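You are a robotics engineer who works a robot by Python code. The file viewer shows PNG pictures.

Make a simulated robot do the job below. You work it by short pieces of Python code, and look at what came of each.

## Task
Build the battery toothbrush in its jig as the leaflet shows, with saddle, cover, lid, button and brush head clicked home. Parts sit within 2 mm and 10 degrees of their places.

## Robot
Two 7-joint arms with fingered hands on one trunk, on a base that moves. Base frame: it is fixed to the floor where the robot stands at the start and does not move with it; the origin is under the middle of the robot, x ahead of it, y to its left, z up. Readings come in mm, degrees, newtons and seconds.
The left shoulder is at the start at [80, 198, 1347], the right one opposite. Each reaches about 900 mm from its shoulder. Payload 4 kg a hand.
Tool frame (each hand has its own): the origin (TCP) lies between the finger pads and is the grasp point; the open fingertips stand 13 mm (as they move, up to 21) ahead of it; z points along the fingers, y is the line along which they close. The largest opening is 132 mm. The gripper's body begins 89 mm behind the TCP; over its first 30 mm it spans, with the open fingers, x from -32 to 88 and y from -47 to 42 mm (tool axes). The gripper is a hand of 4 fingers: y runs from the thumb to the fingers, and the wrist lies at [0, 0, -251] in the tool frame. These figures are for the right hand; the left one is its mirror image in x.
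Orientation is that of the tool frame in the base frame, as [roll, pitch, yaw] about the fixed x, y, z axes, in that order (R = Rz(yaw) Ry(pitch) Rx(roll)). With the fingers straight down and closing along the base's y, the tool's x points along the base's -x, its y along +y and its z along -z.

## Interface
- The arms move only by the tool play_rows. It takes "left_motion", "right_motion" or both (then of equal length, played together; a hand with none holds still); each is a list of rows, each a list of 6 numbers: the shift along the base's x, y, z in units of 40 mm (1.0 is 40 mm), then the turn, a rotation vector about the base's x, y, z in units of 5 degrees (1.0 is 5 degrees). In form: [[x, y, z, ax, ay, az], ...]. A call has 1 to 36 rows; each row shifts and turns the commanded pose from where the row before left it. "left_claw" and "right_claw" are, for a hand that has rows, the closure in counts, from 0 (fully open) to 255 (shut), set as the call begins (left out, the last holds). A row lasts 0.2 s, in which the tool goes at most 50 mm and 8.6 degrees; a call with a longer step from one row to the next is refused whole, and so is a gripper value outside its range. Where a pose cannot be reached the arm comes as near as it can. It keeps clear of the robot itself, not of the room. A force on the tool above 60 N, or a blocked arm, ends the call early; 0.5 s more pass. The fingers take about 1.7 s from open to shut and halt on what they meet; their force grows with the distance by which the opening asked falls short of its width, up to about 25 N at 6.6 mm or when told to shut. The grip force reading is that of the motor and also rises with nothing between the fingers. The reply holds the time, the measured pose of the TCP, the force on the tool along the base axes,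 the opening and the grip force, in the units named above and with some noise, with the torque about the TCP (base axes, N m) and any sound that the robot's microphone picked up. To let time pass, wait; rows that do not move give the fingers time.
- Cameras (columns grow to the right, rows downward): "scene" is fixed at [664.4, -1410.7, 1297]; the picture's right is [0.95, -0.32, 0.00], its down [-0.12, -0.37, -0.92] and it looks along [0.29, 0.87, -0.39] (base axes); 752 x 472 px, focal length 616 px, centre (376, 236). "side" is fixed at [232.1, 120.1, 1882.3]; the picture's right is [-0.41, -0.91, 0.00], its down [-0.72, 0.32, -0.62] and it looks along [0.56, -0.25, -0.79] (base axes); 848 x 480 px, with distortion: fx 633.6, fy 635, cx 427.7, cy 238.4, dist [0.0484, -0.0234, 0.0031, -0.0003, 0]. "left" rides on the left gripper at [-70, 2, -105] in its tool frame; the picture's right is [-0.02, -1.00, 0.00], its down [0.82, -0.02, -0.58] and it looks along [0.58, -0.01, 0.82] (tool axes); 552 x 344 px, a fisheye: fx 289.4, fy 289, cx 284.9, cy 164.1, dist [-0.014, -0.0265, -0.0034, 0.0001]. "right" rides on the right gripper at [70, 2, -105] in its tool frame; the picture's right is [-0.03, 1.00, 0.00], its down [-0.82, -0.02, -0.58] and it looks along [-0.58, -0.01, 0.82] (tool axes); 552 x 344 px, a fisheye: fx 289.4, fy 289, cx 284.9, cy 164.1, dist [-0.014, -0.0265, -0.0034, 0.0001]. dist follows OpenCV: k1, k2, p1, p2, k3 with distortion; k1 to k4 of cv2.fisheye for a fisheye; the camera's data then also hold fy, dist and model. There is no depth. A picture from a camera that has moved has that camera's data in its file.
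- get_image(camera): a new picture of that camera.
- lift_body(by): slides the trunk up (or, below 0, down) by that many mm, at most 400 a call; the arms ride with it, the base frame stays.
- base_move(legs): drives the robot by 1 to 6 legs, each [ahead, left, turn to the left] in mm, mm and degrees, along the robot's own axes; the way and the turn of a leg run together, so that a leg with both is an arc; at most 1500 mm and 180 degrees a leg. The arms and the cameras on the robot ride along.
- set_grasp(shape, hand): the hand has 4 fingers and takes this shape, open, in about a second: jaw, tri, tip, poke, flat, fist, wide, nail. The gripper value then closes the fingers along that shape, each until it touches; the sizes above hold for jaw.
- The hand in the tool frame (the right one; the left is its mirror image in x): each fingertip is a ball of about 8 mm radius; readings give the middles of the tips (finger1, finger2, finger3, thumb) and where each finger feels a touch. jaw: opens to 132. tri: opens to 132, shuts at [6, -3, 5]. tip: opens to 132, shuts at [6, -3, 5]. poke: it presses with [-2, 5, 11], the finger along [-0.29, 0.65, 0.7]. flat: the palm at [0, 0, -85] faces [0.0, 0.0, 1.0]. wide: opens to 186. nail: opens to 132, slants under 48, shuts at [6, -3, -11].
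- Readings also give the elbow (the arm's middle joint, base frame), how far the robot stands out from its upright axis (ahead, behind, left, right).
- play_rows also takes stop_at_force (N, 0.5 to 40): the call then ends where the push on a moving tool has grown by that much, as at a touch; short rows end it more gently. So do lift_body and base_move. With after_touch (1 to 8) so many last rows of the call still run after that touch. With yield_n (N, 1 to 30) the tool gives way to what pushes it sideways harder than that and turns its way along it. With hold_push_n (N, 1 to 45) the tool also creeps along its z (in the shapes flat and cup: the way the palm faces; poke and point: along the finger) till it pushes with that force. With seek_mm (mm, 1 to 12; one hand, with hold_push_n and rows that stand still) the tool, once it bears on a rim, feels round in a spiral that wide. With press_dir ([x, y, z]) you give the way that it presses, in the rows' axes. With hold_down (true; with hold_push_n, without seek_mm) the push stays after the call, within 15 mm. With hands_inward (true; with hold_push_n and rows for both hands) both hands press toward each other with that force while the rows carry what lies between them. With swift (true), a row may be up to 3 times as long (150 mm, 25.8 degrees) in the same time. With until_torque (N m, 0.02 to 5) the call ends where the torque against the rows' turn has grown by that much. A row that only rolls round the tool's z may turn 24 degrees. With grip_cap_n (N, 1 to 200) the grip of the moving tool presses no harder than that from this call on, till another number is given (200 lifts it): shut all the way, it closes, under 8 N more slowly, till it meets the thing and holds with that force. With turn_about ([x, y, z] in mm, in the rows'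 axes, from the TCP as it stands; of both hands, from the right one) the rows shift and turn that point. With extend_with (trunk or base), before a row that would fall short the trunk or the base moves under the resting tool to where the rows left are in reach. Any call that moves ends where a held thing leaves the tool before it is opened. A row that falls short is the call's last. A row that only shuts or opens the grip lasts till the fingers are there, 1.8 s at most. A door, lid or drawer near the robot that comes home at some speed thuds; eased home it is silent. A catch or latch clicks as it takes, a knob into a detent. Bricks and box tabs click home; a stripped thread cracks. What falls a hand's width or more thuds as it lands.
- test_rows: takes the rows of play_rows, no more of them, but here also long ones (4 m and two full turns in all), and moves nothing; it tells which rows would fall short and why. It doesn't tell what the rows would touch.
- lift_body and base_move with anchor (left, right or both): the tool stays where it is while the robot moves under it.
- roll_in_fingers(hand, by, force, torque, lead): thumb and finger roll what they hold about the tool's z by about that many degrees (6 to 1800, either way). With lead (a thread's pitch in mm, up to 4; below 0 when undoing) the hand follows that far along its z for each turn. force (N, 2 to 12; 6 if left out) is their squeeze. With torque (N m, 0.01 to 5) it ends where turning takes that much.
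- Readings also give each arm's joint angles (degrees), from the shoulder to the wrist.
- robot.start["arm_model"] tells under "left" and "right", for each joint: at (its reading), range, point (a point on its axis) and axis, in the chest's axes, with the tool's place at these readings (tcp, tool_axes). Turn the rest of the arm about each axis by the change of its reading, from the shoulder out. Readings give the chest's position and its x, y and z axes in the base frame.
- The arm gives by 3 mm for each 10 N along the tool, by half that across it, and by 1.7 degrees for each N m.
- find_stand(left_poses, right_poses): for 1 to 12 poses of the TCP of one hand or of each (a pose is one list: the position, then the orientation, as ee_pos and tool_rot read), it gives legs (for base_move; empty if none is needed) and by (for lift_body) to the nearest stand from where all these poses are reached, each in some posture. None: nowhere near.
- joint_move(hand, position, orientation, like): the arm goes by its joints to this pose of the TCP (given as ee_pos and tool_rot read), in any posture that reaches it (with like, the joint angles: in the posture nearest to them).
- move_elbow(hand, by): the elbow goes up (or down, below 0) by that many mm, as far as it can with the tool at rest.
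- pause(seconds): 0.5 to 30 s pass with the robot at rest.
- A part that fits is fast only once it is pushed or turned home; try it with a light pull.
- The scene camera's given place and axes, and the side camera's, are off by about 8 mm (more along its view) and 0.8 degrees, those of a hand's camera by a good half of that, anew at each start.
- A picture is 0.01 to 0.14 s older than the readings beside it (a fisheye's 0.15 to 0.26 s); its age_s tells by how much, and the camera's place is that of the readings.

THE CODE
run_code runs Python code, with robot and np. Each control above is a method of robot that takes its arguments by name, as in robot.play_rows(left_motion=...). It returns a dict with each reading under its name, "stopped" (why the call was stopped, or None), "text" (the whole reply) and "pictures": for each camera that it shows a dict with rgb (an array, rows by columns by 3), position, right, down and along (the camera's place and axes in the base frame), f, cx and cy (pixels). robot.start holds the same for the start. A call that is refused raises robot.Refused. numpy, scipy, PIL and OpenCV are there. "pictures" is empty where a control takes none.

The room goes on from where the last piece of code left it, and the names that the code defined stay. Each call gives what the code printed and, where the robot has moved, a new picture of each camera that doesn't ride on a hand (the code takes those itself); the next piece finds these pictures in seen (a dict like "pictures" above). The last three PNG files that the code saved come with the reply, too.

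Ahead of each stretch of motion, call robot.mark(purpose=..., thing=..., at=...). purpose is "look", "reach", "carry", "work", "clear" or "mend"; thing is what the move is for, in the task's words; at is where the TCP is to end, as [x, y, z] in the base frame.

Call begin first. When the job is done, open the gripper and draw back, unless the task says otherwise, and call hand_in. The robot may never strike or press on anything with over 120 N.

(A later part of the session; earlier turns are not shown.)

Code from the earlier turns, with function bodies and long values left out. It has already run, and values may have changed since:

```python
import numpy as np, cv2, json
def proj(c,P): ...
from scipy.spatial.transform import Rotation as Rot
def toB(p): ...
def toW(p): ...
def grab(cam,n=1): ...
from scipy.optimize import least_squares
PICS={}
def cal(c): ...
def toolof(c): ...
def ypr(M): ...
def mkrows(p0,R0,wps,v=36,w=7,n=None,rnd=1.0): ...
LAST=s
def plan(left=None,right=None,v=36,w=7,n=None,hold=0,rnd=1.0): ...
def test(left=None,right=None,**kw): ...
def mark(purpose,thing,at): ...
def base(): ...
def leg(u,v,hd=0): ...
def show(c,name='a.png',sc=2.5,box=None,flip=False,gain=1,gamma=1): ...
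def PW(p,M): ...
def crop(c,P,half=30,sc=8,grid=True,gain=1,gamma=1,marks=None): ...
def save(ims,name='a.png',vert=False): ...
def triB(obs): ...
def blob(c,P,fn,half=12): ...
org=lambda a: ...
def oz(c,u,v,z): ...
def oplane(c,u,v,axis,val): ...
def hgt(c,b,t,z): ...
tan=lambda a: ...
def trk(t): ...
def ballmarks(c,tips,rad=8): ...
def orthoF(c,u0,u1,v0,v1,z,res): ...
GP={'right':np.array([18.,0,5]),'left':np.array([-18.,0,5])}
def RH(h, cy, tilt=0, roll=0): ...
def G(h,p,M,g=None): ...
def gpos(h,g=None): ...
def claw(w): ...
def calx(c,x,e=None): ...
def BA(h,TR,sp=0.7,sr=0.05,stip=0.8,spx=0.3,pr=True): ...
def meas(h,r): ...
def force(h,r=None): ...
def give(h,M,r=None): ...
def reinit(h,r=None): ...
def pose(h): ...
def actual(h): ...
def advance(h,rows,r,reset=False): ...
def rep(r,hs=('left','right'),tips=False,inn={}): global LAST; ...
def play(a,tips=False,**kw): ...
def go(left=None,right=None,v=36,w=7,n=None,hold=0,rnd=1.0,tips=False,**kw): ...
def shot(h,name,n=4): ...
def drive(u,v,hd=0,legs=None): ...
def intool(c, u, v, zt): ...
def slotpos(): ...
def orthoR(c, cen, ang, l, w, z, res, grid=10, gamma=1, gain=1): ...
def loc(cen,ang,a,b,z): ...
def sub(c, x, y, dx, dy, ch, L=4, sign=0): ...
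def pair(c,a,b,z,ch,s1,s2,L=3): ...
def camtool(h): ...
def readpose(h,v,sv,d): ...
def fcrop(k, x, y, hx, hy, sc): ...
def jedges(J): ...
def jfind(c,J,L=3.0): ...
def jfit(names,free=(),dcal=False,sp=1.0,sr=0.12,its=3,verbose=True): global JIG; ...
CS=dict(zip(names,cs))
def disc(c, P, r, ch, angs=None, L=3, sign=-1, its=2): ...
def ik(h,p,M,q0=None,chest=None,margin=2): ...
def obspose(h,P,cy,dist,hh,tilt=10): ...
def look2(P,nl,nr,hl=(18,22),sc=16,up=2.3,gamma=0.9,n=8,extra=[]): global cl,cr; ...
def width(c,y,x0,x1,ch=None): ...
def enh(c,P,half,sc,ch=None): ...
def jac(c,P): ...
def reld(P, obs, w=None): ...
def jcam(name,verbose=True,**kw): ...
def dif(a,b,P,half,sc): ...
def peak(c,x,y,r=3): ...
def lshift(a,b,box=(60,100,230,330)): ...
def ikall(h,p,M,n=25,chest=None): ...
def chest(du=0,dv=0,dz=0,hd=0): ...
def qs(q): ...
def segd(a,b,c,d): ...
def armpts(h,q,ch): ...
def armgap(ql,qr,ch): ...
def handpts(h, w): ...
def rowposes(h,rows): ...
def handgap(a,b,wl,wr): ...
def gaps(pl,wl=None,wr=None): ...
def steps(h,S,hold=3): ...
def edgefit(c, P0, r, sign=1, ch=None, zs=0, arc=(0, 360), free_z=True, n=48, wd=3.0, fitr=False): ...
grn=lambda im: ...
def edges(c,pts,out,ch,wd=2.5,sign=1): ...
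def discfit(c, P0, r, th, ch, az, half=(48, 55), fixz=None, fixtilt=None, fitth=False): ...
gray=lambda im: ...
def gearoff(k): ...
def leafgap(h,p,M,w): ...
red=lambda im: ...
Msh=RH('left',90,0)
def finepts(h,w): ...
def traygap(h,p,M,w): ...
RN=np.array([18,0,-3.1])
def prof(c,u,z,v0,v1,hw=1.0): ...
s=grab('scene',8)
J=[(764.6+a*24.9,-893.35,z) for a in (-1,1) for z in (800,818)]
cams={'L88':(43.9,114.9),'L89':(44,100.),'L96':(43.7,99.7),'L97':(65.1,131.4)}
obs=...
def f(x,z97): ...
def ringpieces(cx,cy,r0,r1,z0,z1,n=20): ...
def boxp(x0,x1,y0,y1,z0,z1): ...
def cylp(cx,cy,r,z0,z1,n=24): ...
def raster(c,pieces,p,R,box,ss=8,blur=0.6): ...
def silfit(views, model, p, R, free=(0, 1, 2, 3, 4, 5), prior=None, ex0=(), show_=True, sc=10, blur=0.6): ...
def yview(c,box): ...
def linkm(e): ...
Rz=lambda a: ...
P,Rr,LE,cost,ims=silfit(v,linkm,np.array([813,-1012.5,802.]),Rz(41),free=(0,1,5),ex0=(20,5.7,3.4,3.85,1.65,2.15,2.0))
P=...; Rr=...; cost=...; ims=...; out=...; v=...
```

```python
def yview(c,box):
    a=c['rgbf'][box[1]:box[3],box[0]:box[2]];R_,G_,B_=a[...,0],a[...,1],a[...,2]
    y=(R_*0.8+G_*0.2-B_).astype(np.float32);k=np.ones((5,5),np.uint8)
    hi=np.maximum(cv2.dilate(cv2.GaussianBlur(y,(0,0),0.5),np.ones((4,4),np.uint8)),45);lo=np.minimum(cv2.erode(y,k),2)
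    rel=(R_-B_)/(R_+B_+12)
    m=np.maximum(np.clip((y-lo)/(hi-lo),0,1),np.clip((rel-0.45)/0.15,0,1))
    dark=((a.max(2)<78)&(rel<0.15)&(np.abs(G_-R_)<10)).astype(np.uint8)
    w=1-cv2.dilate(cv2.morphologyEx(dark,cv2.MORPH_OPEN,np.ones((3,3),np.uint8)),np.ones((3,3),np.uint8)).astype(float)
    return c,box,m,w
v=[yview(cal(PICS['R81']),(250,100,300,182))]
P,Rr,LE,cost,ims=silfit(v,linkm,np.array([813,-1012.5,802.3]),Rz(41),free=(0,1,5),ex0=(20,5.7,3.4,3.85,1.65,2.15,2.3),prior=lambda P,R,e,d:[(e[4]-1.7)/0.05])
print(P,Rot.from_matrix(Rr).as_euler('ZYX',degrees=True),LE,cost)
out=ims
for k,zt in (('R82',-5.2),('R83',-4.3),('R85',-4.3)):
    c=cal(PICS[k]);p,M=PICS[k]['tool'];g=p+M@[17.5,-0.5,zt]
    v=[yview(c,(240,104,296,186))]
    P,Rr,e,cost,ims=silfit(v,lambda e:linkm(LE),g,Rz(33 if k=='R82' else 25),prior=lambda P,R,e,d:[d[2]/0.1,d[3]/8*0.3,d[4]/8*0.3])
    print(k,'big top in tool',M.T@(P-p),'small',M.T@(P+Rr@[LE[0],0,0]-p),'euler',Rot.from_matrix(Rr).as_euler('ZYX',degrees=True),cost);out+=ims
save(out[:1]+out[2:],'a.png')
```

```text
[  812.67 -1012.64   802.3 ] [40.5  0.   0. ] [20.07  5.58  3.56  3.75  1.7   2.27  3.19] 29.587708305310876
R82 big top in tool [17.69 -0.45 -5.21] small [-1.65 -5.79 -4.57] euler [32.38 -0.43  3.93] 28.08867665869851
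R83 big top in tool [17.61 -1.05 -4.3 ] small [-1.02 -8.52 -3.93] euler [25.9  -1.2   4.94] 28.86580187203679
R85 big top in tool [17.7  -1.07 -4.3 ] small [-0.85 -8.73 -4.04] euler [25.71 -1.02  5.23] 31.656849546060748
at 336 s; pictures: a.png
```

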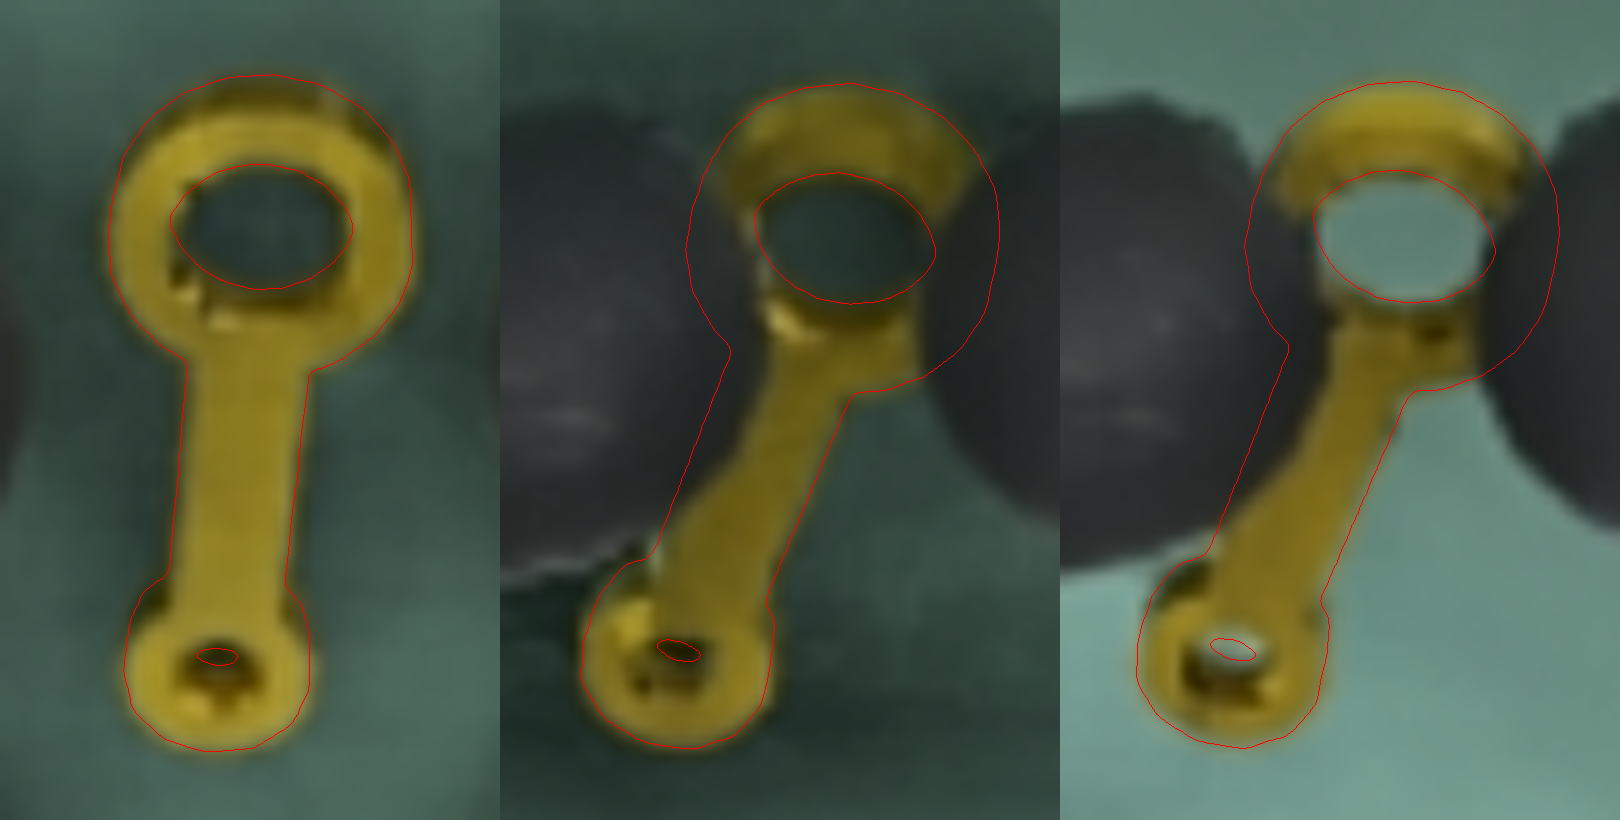

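```python
def armgaps(pl):
    n=len(next(iter(pl.values())));L=rowposes('left',pl.get('left_motion',[[0]*6]*n));R_=rowposes('right',pl.get('right_motion',[[0]*6]*n))
    ql=qr=None;o=[]
    for a,b in zip(L,R_):
        ql,_=ik('left',*a,ql);qr,_=ik('right',*b,qr);o.append(round(armgap(ql,qr,chest())))
    return o,qs(ql),qs(qr)
def check(pl,wl=None,wr=None):
    t=robot.test_rows(**pl)['text'];print(len(next(iter(pl.values()))),'rows;',t.split('\n')[0][:600])
    print(' hands',min(gaps(pl,wl,wr)),'arms',(lambda a:(min(a[0]),a[1],a[2]))(armgaps(pl)))
    for h,w in (('left',wl),('right',wr)):
        if h+'_motion' in pl:
            w=LAST[h+'_width'] if w is None else w;ps=rowposes(h,pl[h+'_motion']);print(' ',h,'tray',min(traygap(h,*x,w) for x in ps),'leaf',min(leafgap(h,*x,w) for x in ps))
LB=np.array([17.7,-1.07,-4.3]);LS=np.array([-0.85,-8.73,-4.04]);GP['right']=LB
Ml=RH('right',112.3,2)
print((Ml@(LS-LB)).round(2))
wl=[G('left',(790,-800,880),Msh),G('left',(880,-695,868),Msh),G('left',(893,-680,848),Msh)]
wr=[G('right',(805,-1030,876),RH('right',205,2)),G('right',(785,-930,876),RH('right',155,2)),G('right',(765,-842,862),RH('right',116,2)),G('right',(764.3,-836.5,846),Ml)]
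pl=plan(left=wl,right=wr,v=34,w=7.5,hold=3);check(pl,14,3)
```

```text
[ -0.05 -20.07   0.39]
21 rows; every row is in reach
 hands 78 arms (168, ' -16    3   47   60  125  142  -40', ' -22  -20   47   90  106  161  107')
  left tray 29.6 leaf 30
  right tray 20.4 leaf 110
at 336 s; pictures: scene, side
```

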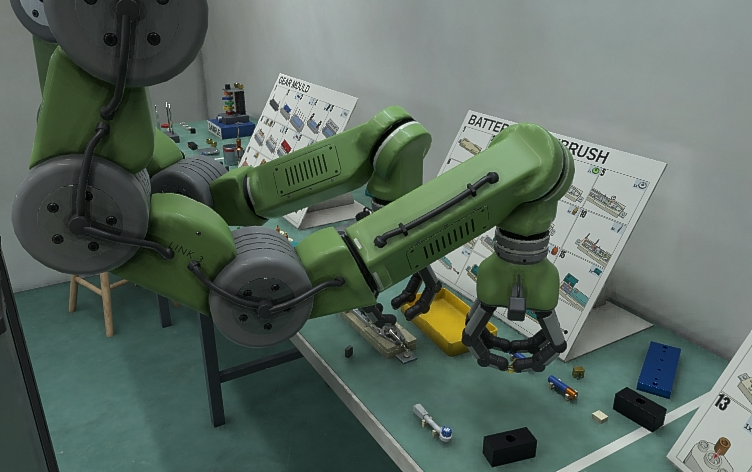

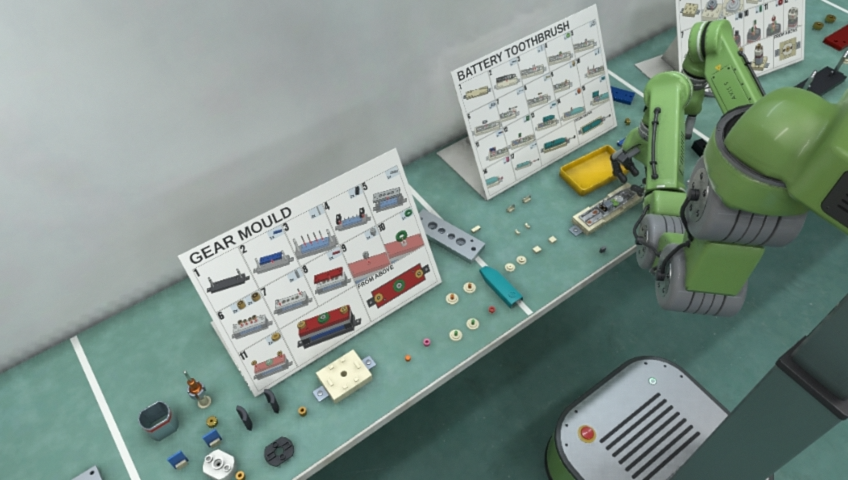

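```python
mark('carry','link',(764.3,-836.5,846))
play(pl,tips=True)
cl=shot('left','L98',6);shot('right','R86',6);cr=jcam('R86')
g=cr['tool'][0]+cr['tool'][1]@LB;print(g,ypr(cr['tool'][1]))
save([cv2.resize(cl['rgb'],None,fx=2.6,fy=2.6,interpolation=cv2.INTER_CUBIC)],'a.png')
save([cv2.resize(cr['rgb'],None,fx=2.6,fy=2.6,interpolation=cv2.INTER_CUBIC)],'b.png')
```

```text
t 340.8 stopped None []
  left G [ 893.19 -680.51  847.69] ypr [-90.   -0.2   0. ] inn [0.3, -0.8, -0.5] F [-0.2  0.   0.1] T [ 0.02  0.04 -0.05] w 14.4 g 0.0 q [-16   0  53  55 127 138 -38] touch None
   tips [[-17.8, 15.2, -10.5], [18.5, 14.9, -9.4], [18.4, -14.8, -11.5], [-18.1, -16.2, -11.7]]
  right G [ 764.34 -837.41  846.34] ypr [112.6   0.6  -1.7] inn [0.1, -1.1, 0.4] F [ 0.   0.1 -0.2] T [ 0.01 -0.01  0.01] w 2.1 g 6.3 q [-21 -18  43  93 103 164 103] touch [[17.9, 4.3, -2.9], None, None, [18.1, -5.8, -3.0]]
   tips [[18.5, 9.7, -9.9], [-17.9, 5.6, -12.4], [-17.8, -6.2, -12.2], [18.0, -10.9, -11.3]]
R86 n 27 rms 0.25 dp [0.07 0.7  0.18] dr [ 0.02 -0.06 -0.02]
[ 764.49 -836.68  846.51] [112.58   0.69  -1.68]
at 341 s; pictures: scene, side, a.png, b.png
```

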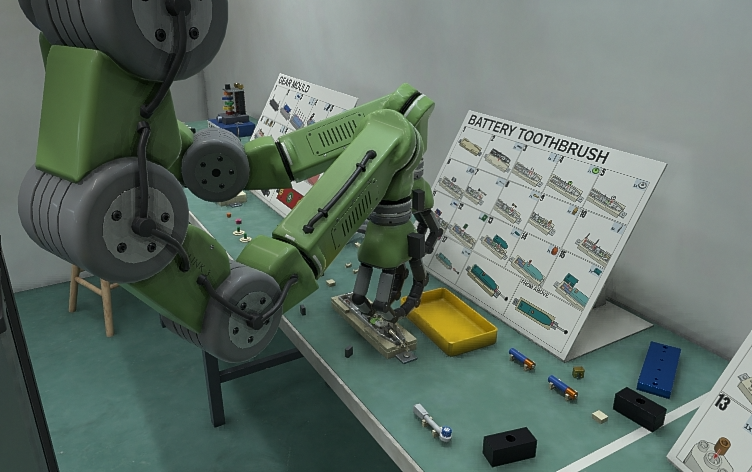

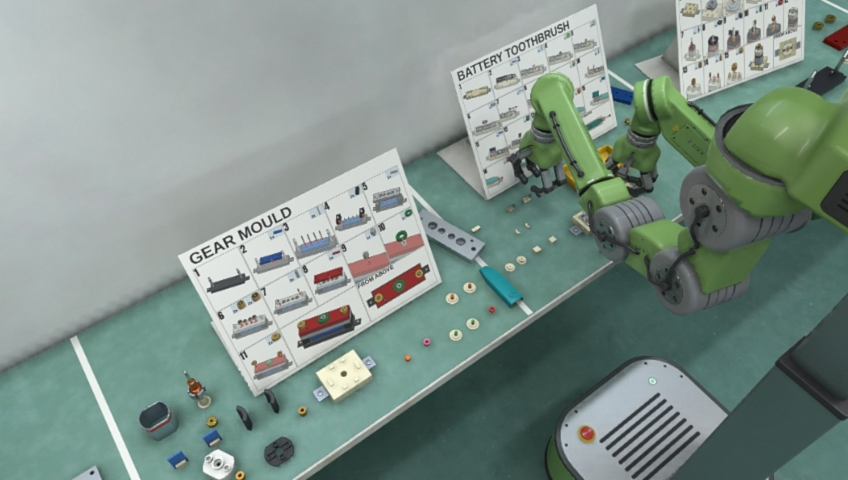

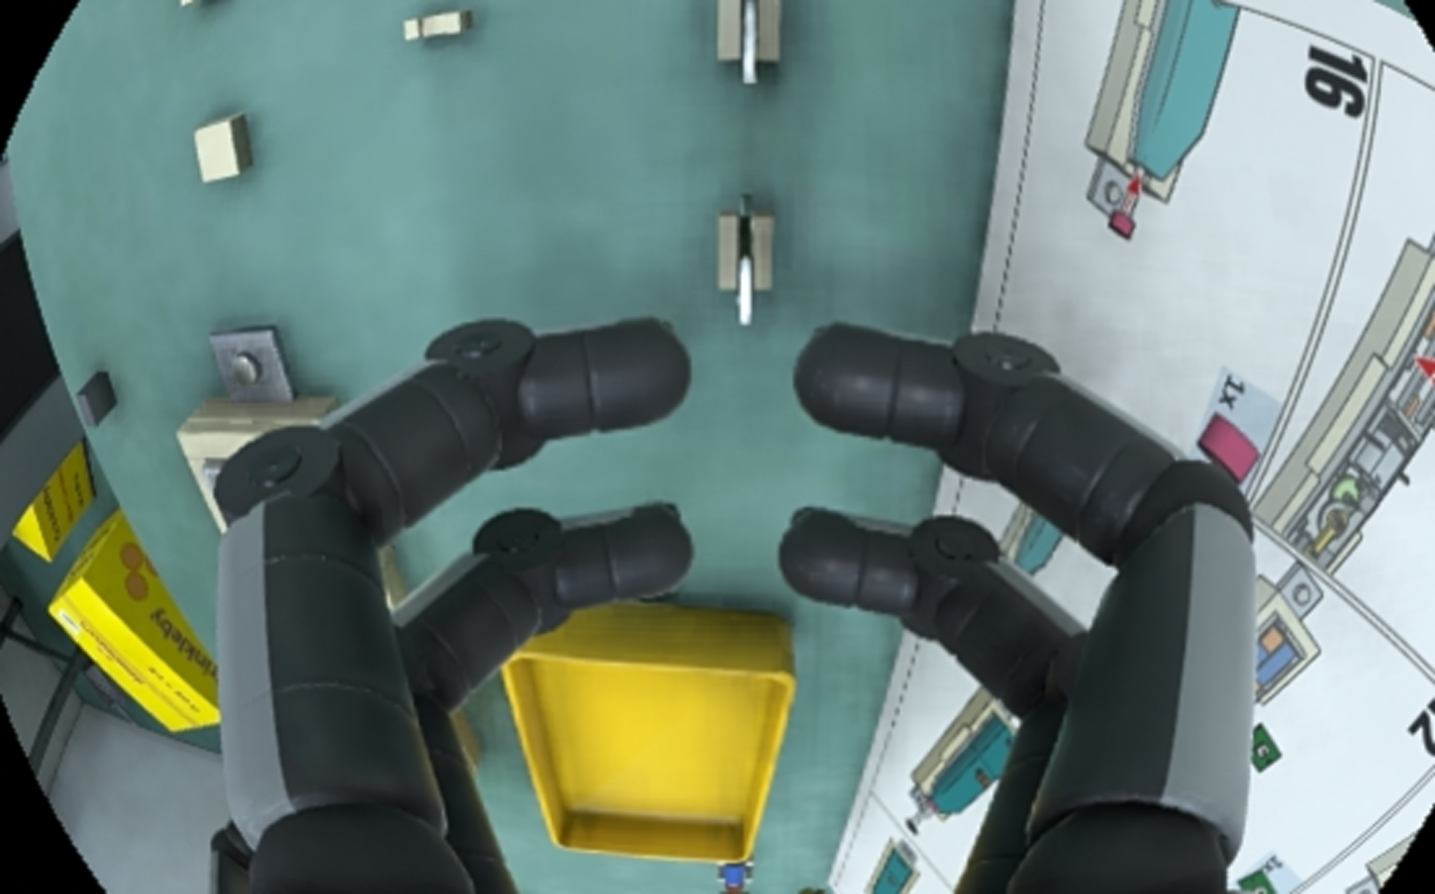

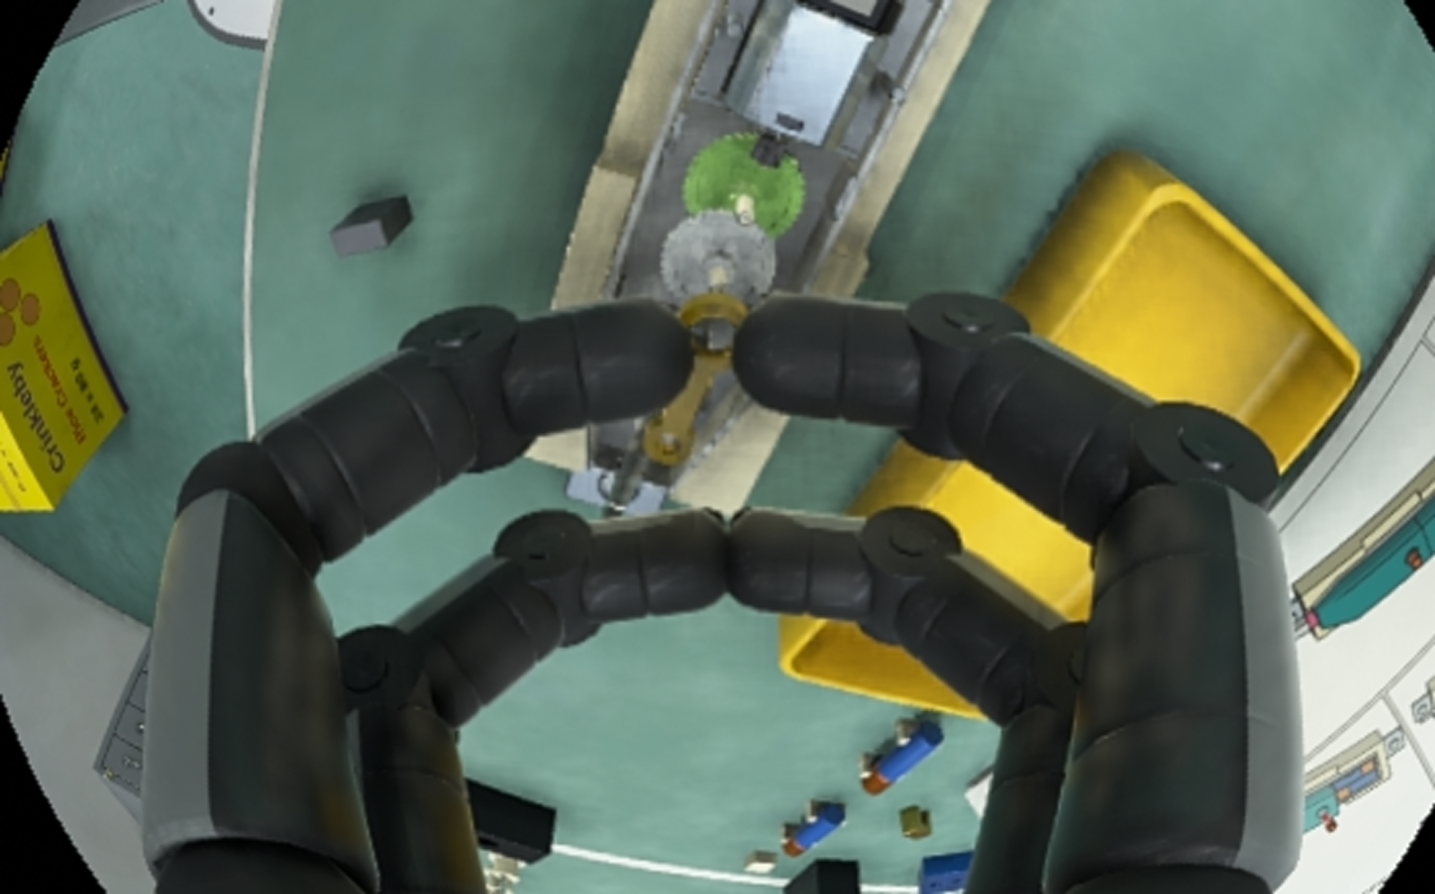

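```python
cr=CS['R86'];a=CS['L97']
ims=[orthoR(cr,(764.6,-830),90,(-20,50),(-14,14),z,0.08,grid=5,gamma=0.9) for z in (824,830.5)]+[orthoR(a,(764.6,-830),90,(-40,30),(-14,14),z,0.08,grid=5,gamma=0.8) for z in (824,829.2)]
save(ims,'a.png')
save([crop(a,(764.6,-857,827),(14,14),30,gamma=0.8,gain=1.3),crop(cr,(764.6,-836,827),(28,28),15,gamma=1.2)],'b.png')
```

```text
crop origin 272 99 scale 30
crop origin 248 77 scale 15
at 341 s; pictures: a.png, b.png
```

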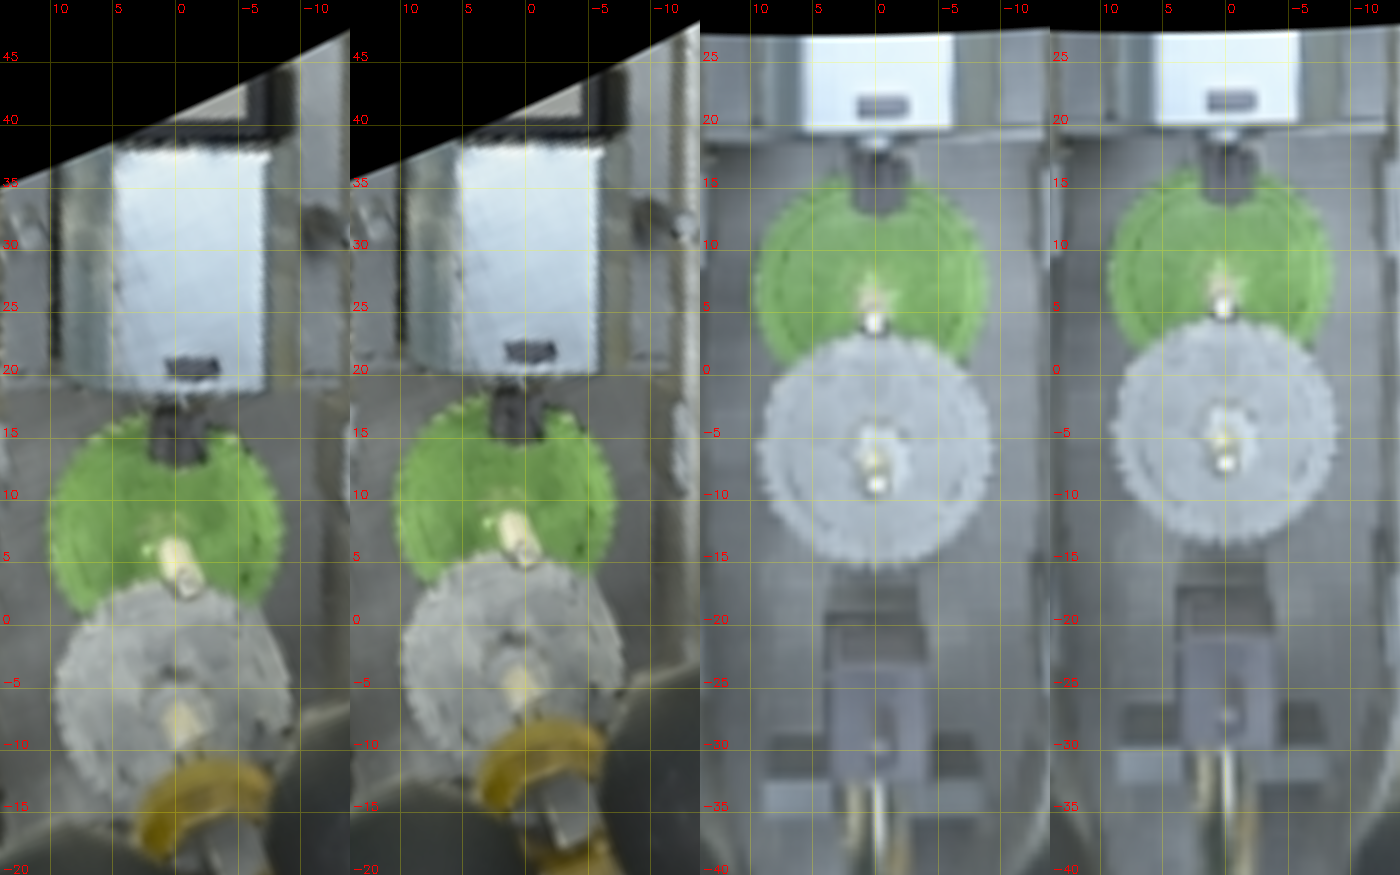

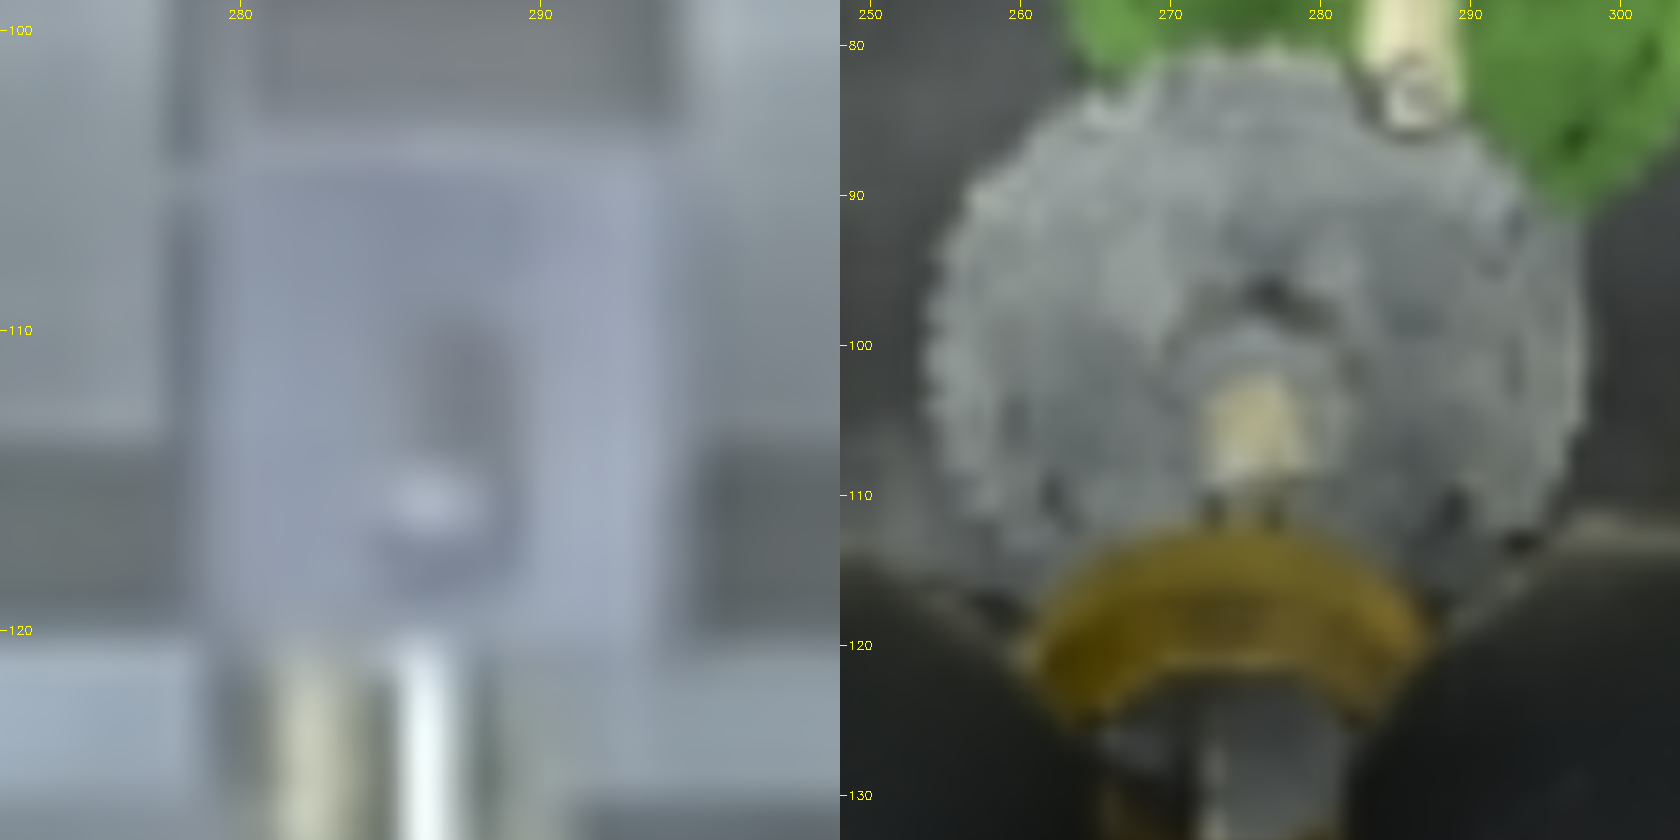

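```python
mark('carry','link',(764.5,-837.4,830.3))
play(steps('right',[[0.2,0,-5],[0,0,-5],[0,0,-2.6]],2))
shot('right','R87',6);cr=jcam('R87')
p,M=cr['tool'];print('big',p+M@LB,'small',p+M@LS,ypr(M))
ims=[orthoR(cr,(764.6,-840),90,(-30,25),(-14,14),z,0.06,grid=5,gamma=0.9) for z in (824,(p+M@LB)[2])]
save(ims,'a.png')
```

```text
t 341.9 stopped None []
  right G [ 764.82 -836.59  833.38] ypr [112.6   0.6  -1.7] inn [0.6, 1.8, -0.8] F [-0.2  0.5 -0.1] T [-0.01  0.02  0.01] w 2.1 g 5.7 q [-22 -16  38  94 109 158 109] touch [[18.0, 4.1, -2.8], None, None, [17.8, -6.5, -2.5]]
R87 n 18 rms 0.24 dp [ 0.65  0.01 -0.  ] dr [ 0.08 -0.06 -0.01]
big [ 765.55 -836.46  833.32] small [ 765.6  -856.53  833.63] [112.58   0.7   -1.62]
at 342 s; pictures: scene, side, a.png
```

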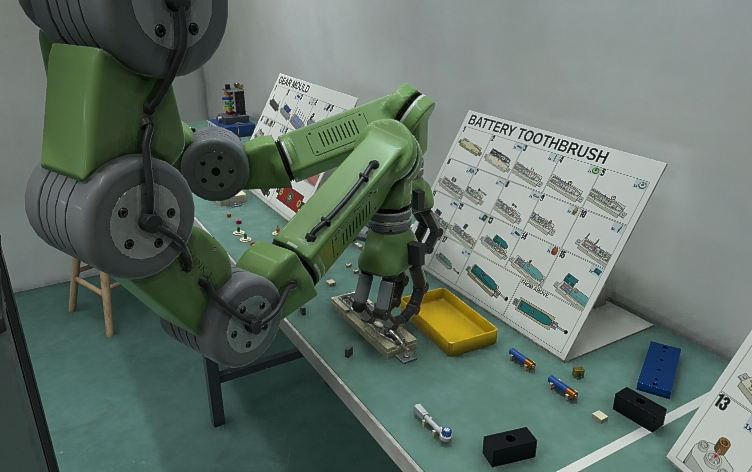

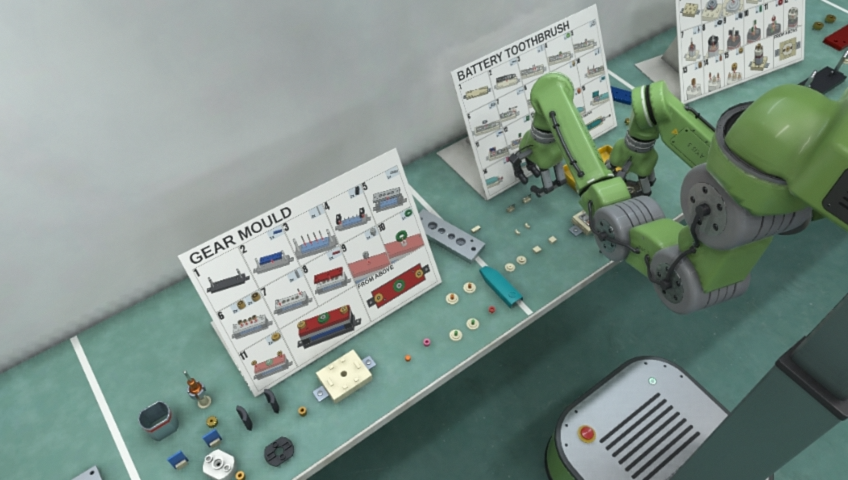

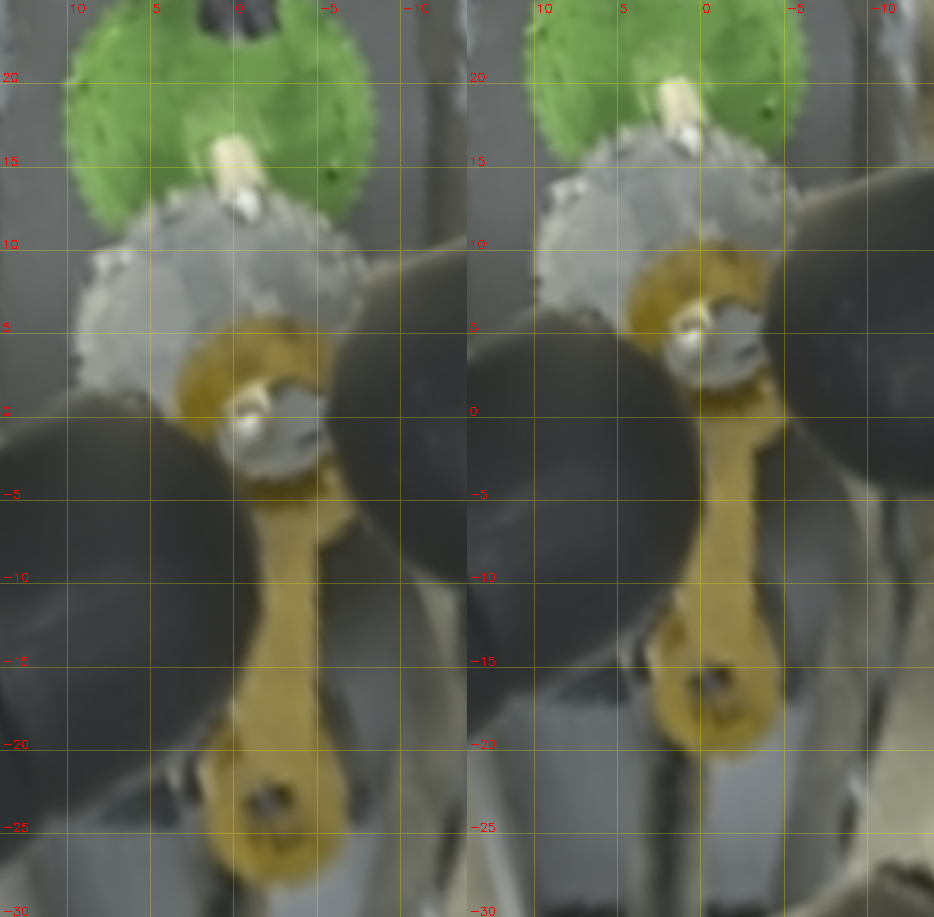

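```python
play(steps('right',[[-0.95,-0.1,-0.4]],3))
def linkshot(n):
    shot('right',n,6);c=jcam(n);p,M=c['tool'];print('big',p+M@LB,'small',p+M@LS,ypr(M))
    zt=(p+M@LB)[2];a=np.linspace(0,6.28,40)
    circ=lambda P,r:np.array(P)+np.stack([r*np.cos(a),r*np.sin(a),0*a],1)
    mk=[(circ(p+M@LS,1.7)[::3],(255,0,0)),(circ(p+M@LS,3.8)[::2],(255,0,0)),(circ(p+M@LB,5.6)[::2],(255,0,0))]
    save([orthoR(c,(764.6,-840),90,(-26,20),(-12,12),z,0.055,grid=5,gamma=0.9) for z in (zt,832)]+[crop(c,(268,146),(26,38),11,marks=mk)],'a.png');return c
cr=linkshot('R88')
```

```text
t 343.2 stopped None []
  right G [ 763.94 -836.84  832.91] ypr [112.6   0.6  -1.7] inn [0.2, -0.5, -0.2] F [-0.  -0.1 -0.1] T [0.   0.05 0.01] w 2.1 g 5.9 q [-21 -16  38  95 109 158 109] touch [[17.5, 4.9, -2.8], None, None, [17.0, -5.9, -2.8]]
R88 n 17 rms 0.34 dp [ 0.46 -0.59 -0.48] dr [ 0.   -0.02  0.02]
big [ 764.44 -837.43  832.43] small [ 764.5  -857.5   832.76] [112.62   0.66  -1.68]
crop origin 242 108 scale 11
at 343 s; pictures: scene, side, a.png
```

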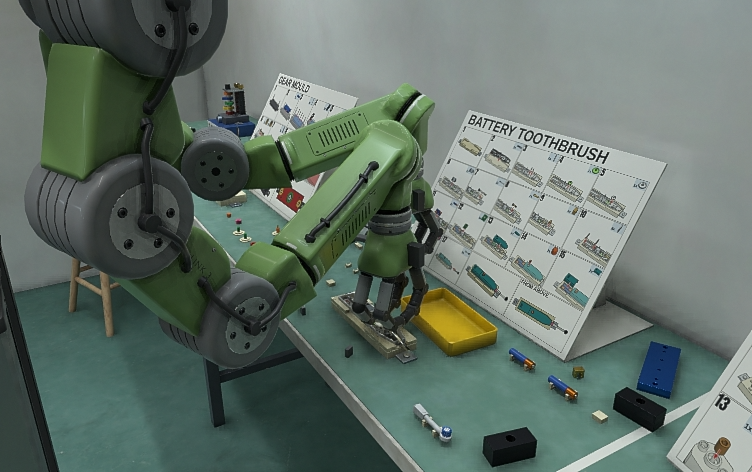

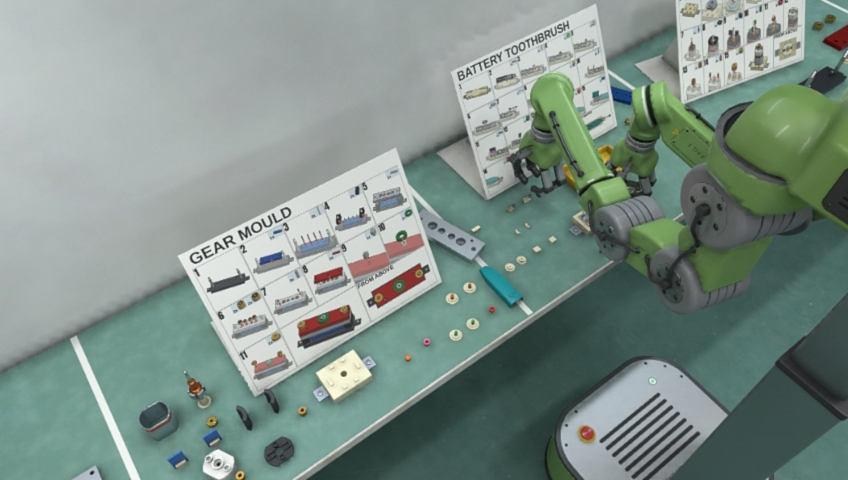

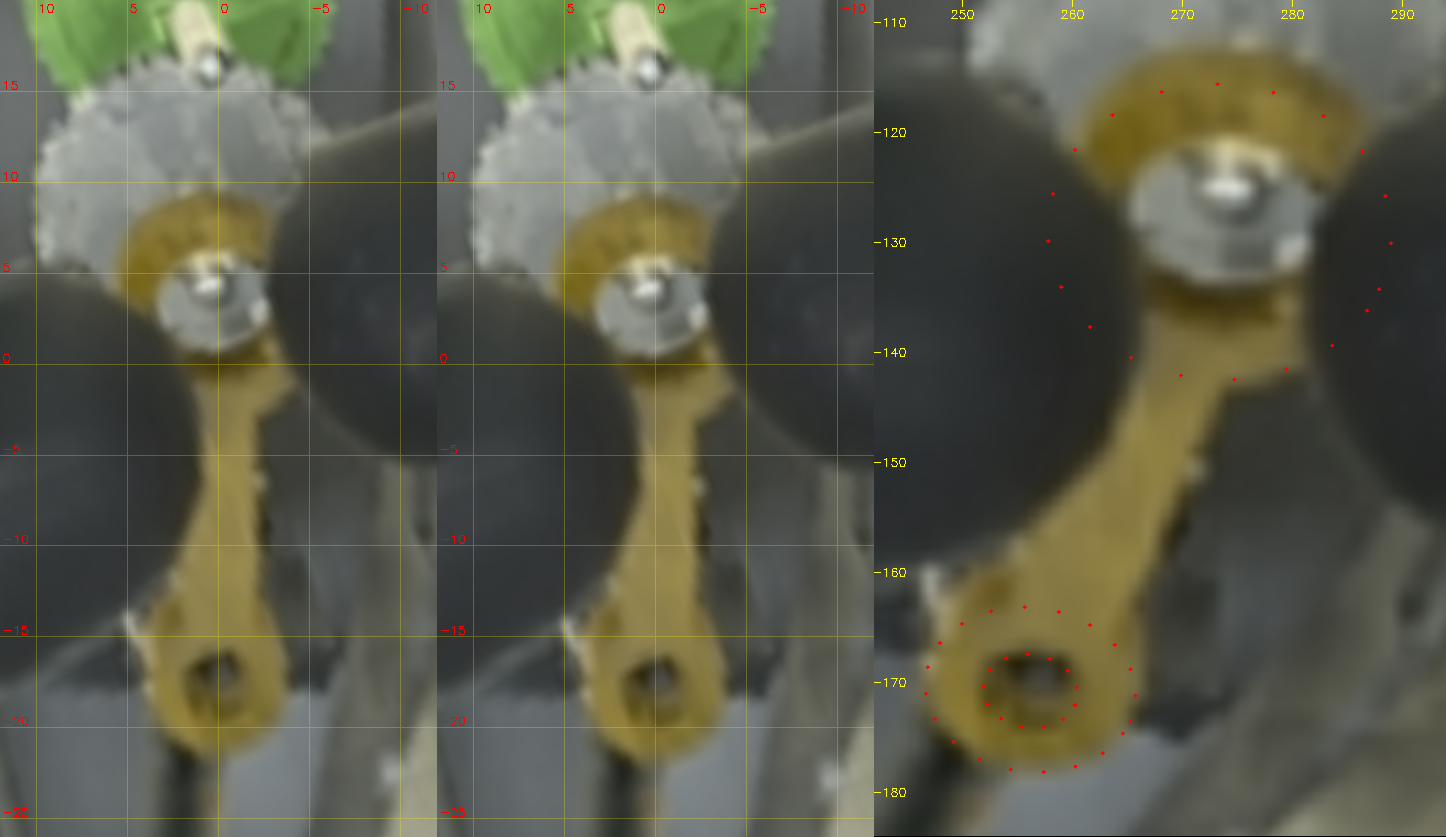

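```python
play(steps('right',[[0,0.5,0],[0,0,-0.9],[0,0,-0.9],[0,0,-0.8]],3))
cr=linkshot('R89')
```

```text
t 344.7 stopped None []
  right G [ 763.69 -836.14  830.29] ypr [112.6   0.6  -1.7] inn [-1.0, 0.8, -0.1] F [ 0. -0. -0.] T [-0.02  0.04 -0.02] w 2.1 g 6.0 q [-22 -16  37  95 110 158 110] touch [[18.2, 3.9, -2.9], None, None, [19.1, -5.2, -3.4]]
R89 n 16 rms 0.42 dp [ 0.2  -0.97 -0.05] dr [ 0.03 -0.08 -0.03]
big [ 763.98 -837.08  830.24] small [ 764.03 -857.15  830.56] [112.56   0.73  -1.66]
crop origin 242 108 scale 11
at 345 s; pictures: scene, side, a.png
```

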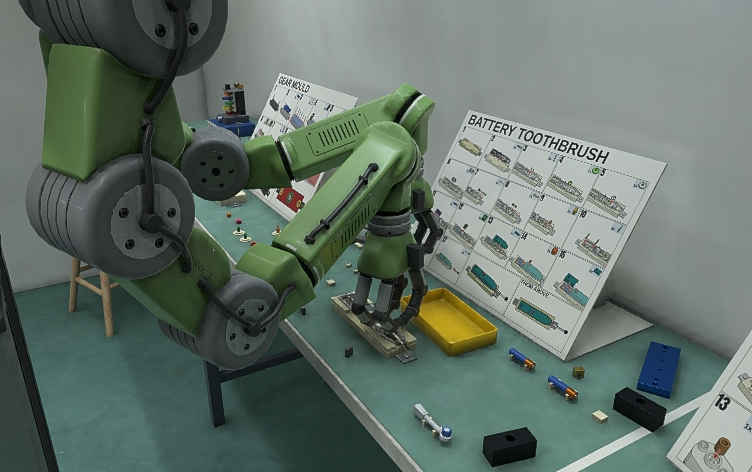

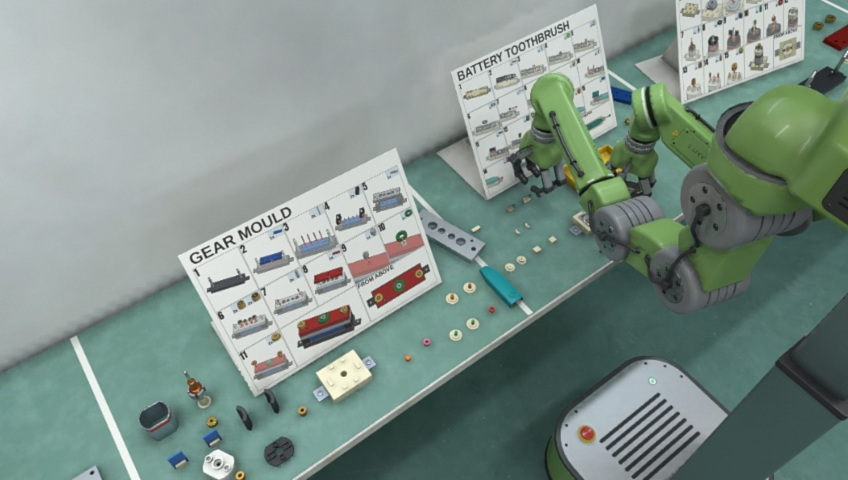

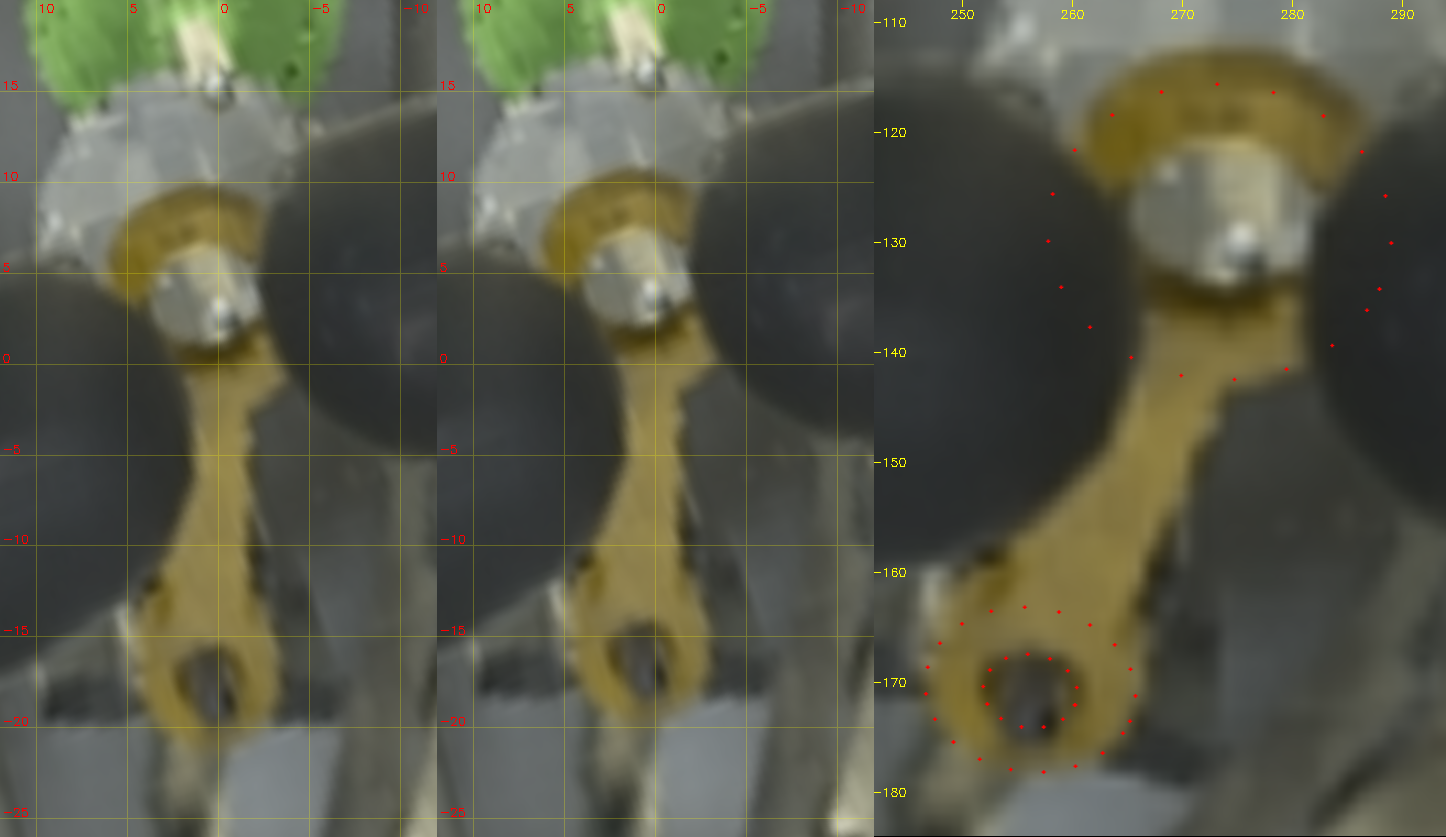

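```python
play(steps('right',[[0.45,0.45,0],[0,0,-0.8],[0,0,-0.8],[0,0,-0.6]],3))
cr=linkshot('R90')
```

```text
t 346.3 stopped None []
  right G [ 764.2  -835.73  828.14] ypr [112.6   0.6  -1.7] inn [0.3, -0.2, 0.2] F [-0.2  0.   0.6] T [-0.03 -0.   -0.01] w 2.1 g 6.1 q [-22 -16  36  94 112 155 112] touch [[17.7, 3.7, -2.8], None, None, [18.3, -7.2, -3.6]]
R90 n 12 rms 0.18 dp [ 0.31 -0.49 -0.11] dr [ 0.05 -0.04 -0.03]
big [ 764.54 -836.15  828.  ] small [ 764.58 -856.22  828.32] [112.57   0.68  -1.64]
crop origin 242 108 scale 11
at 346 s; pictures: scene, side, a.png
```

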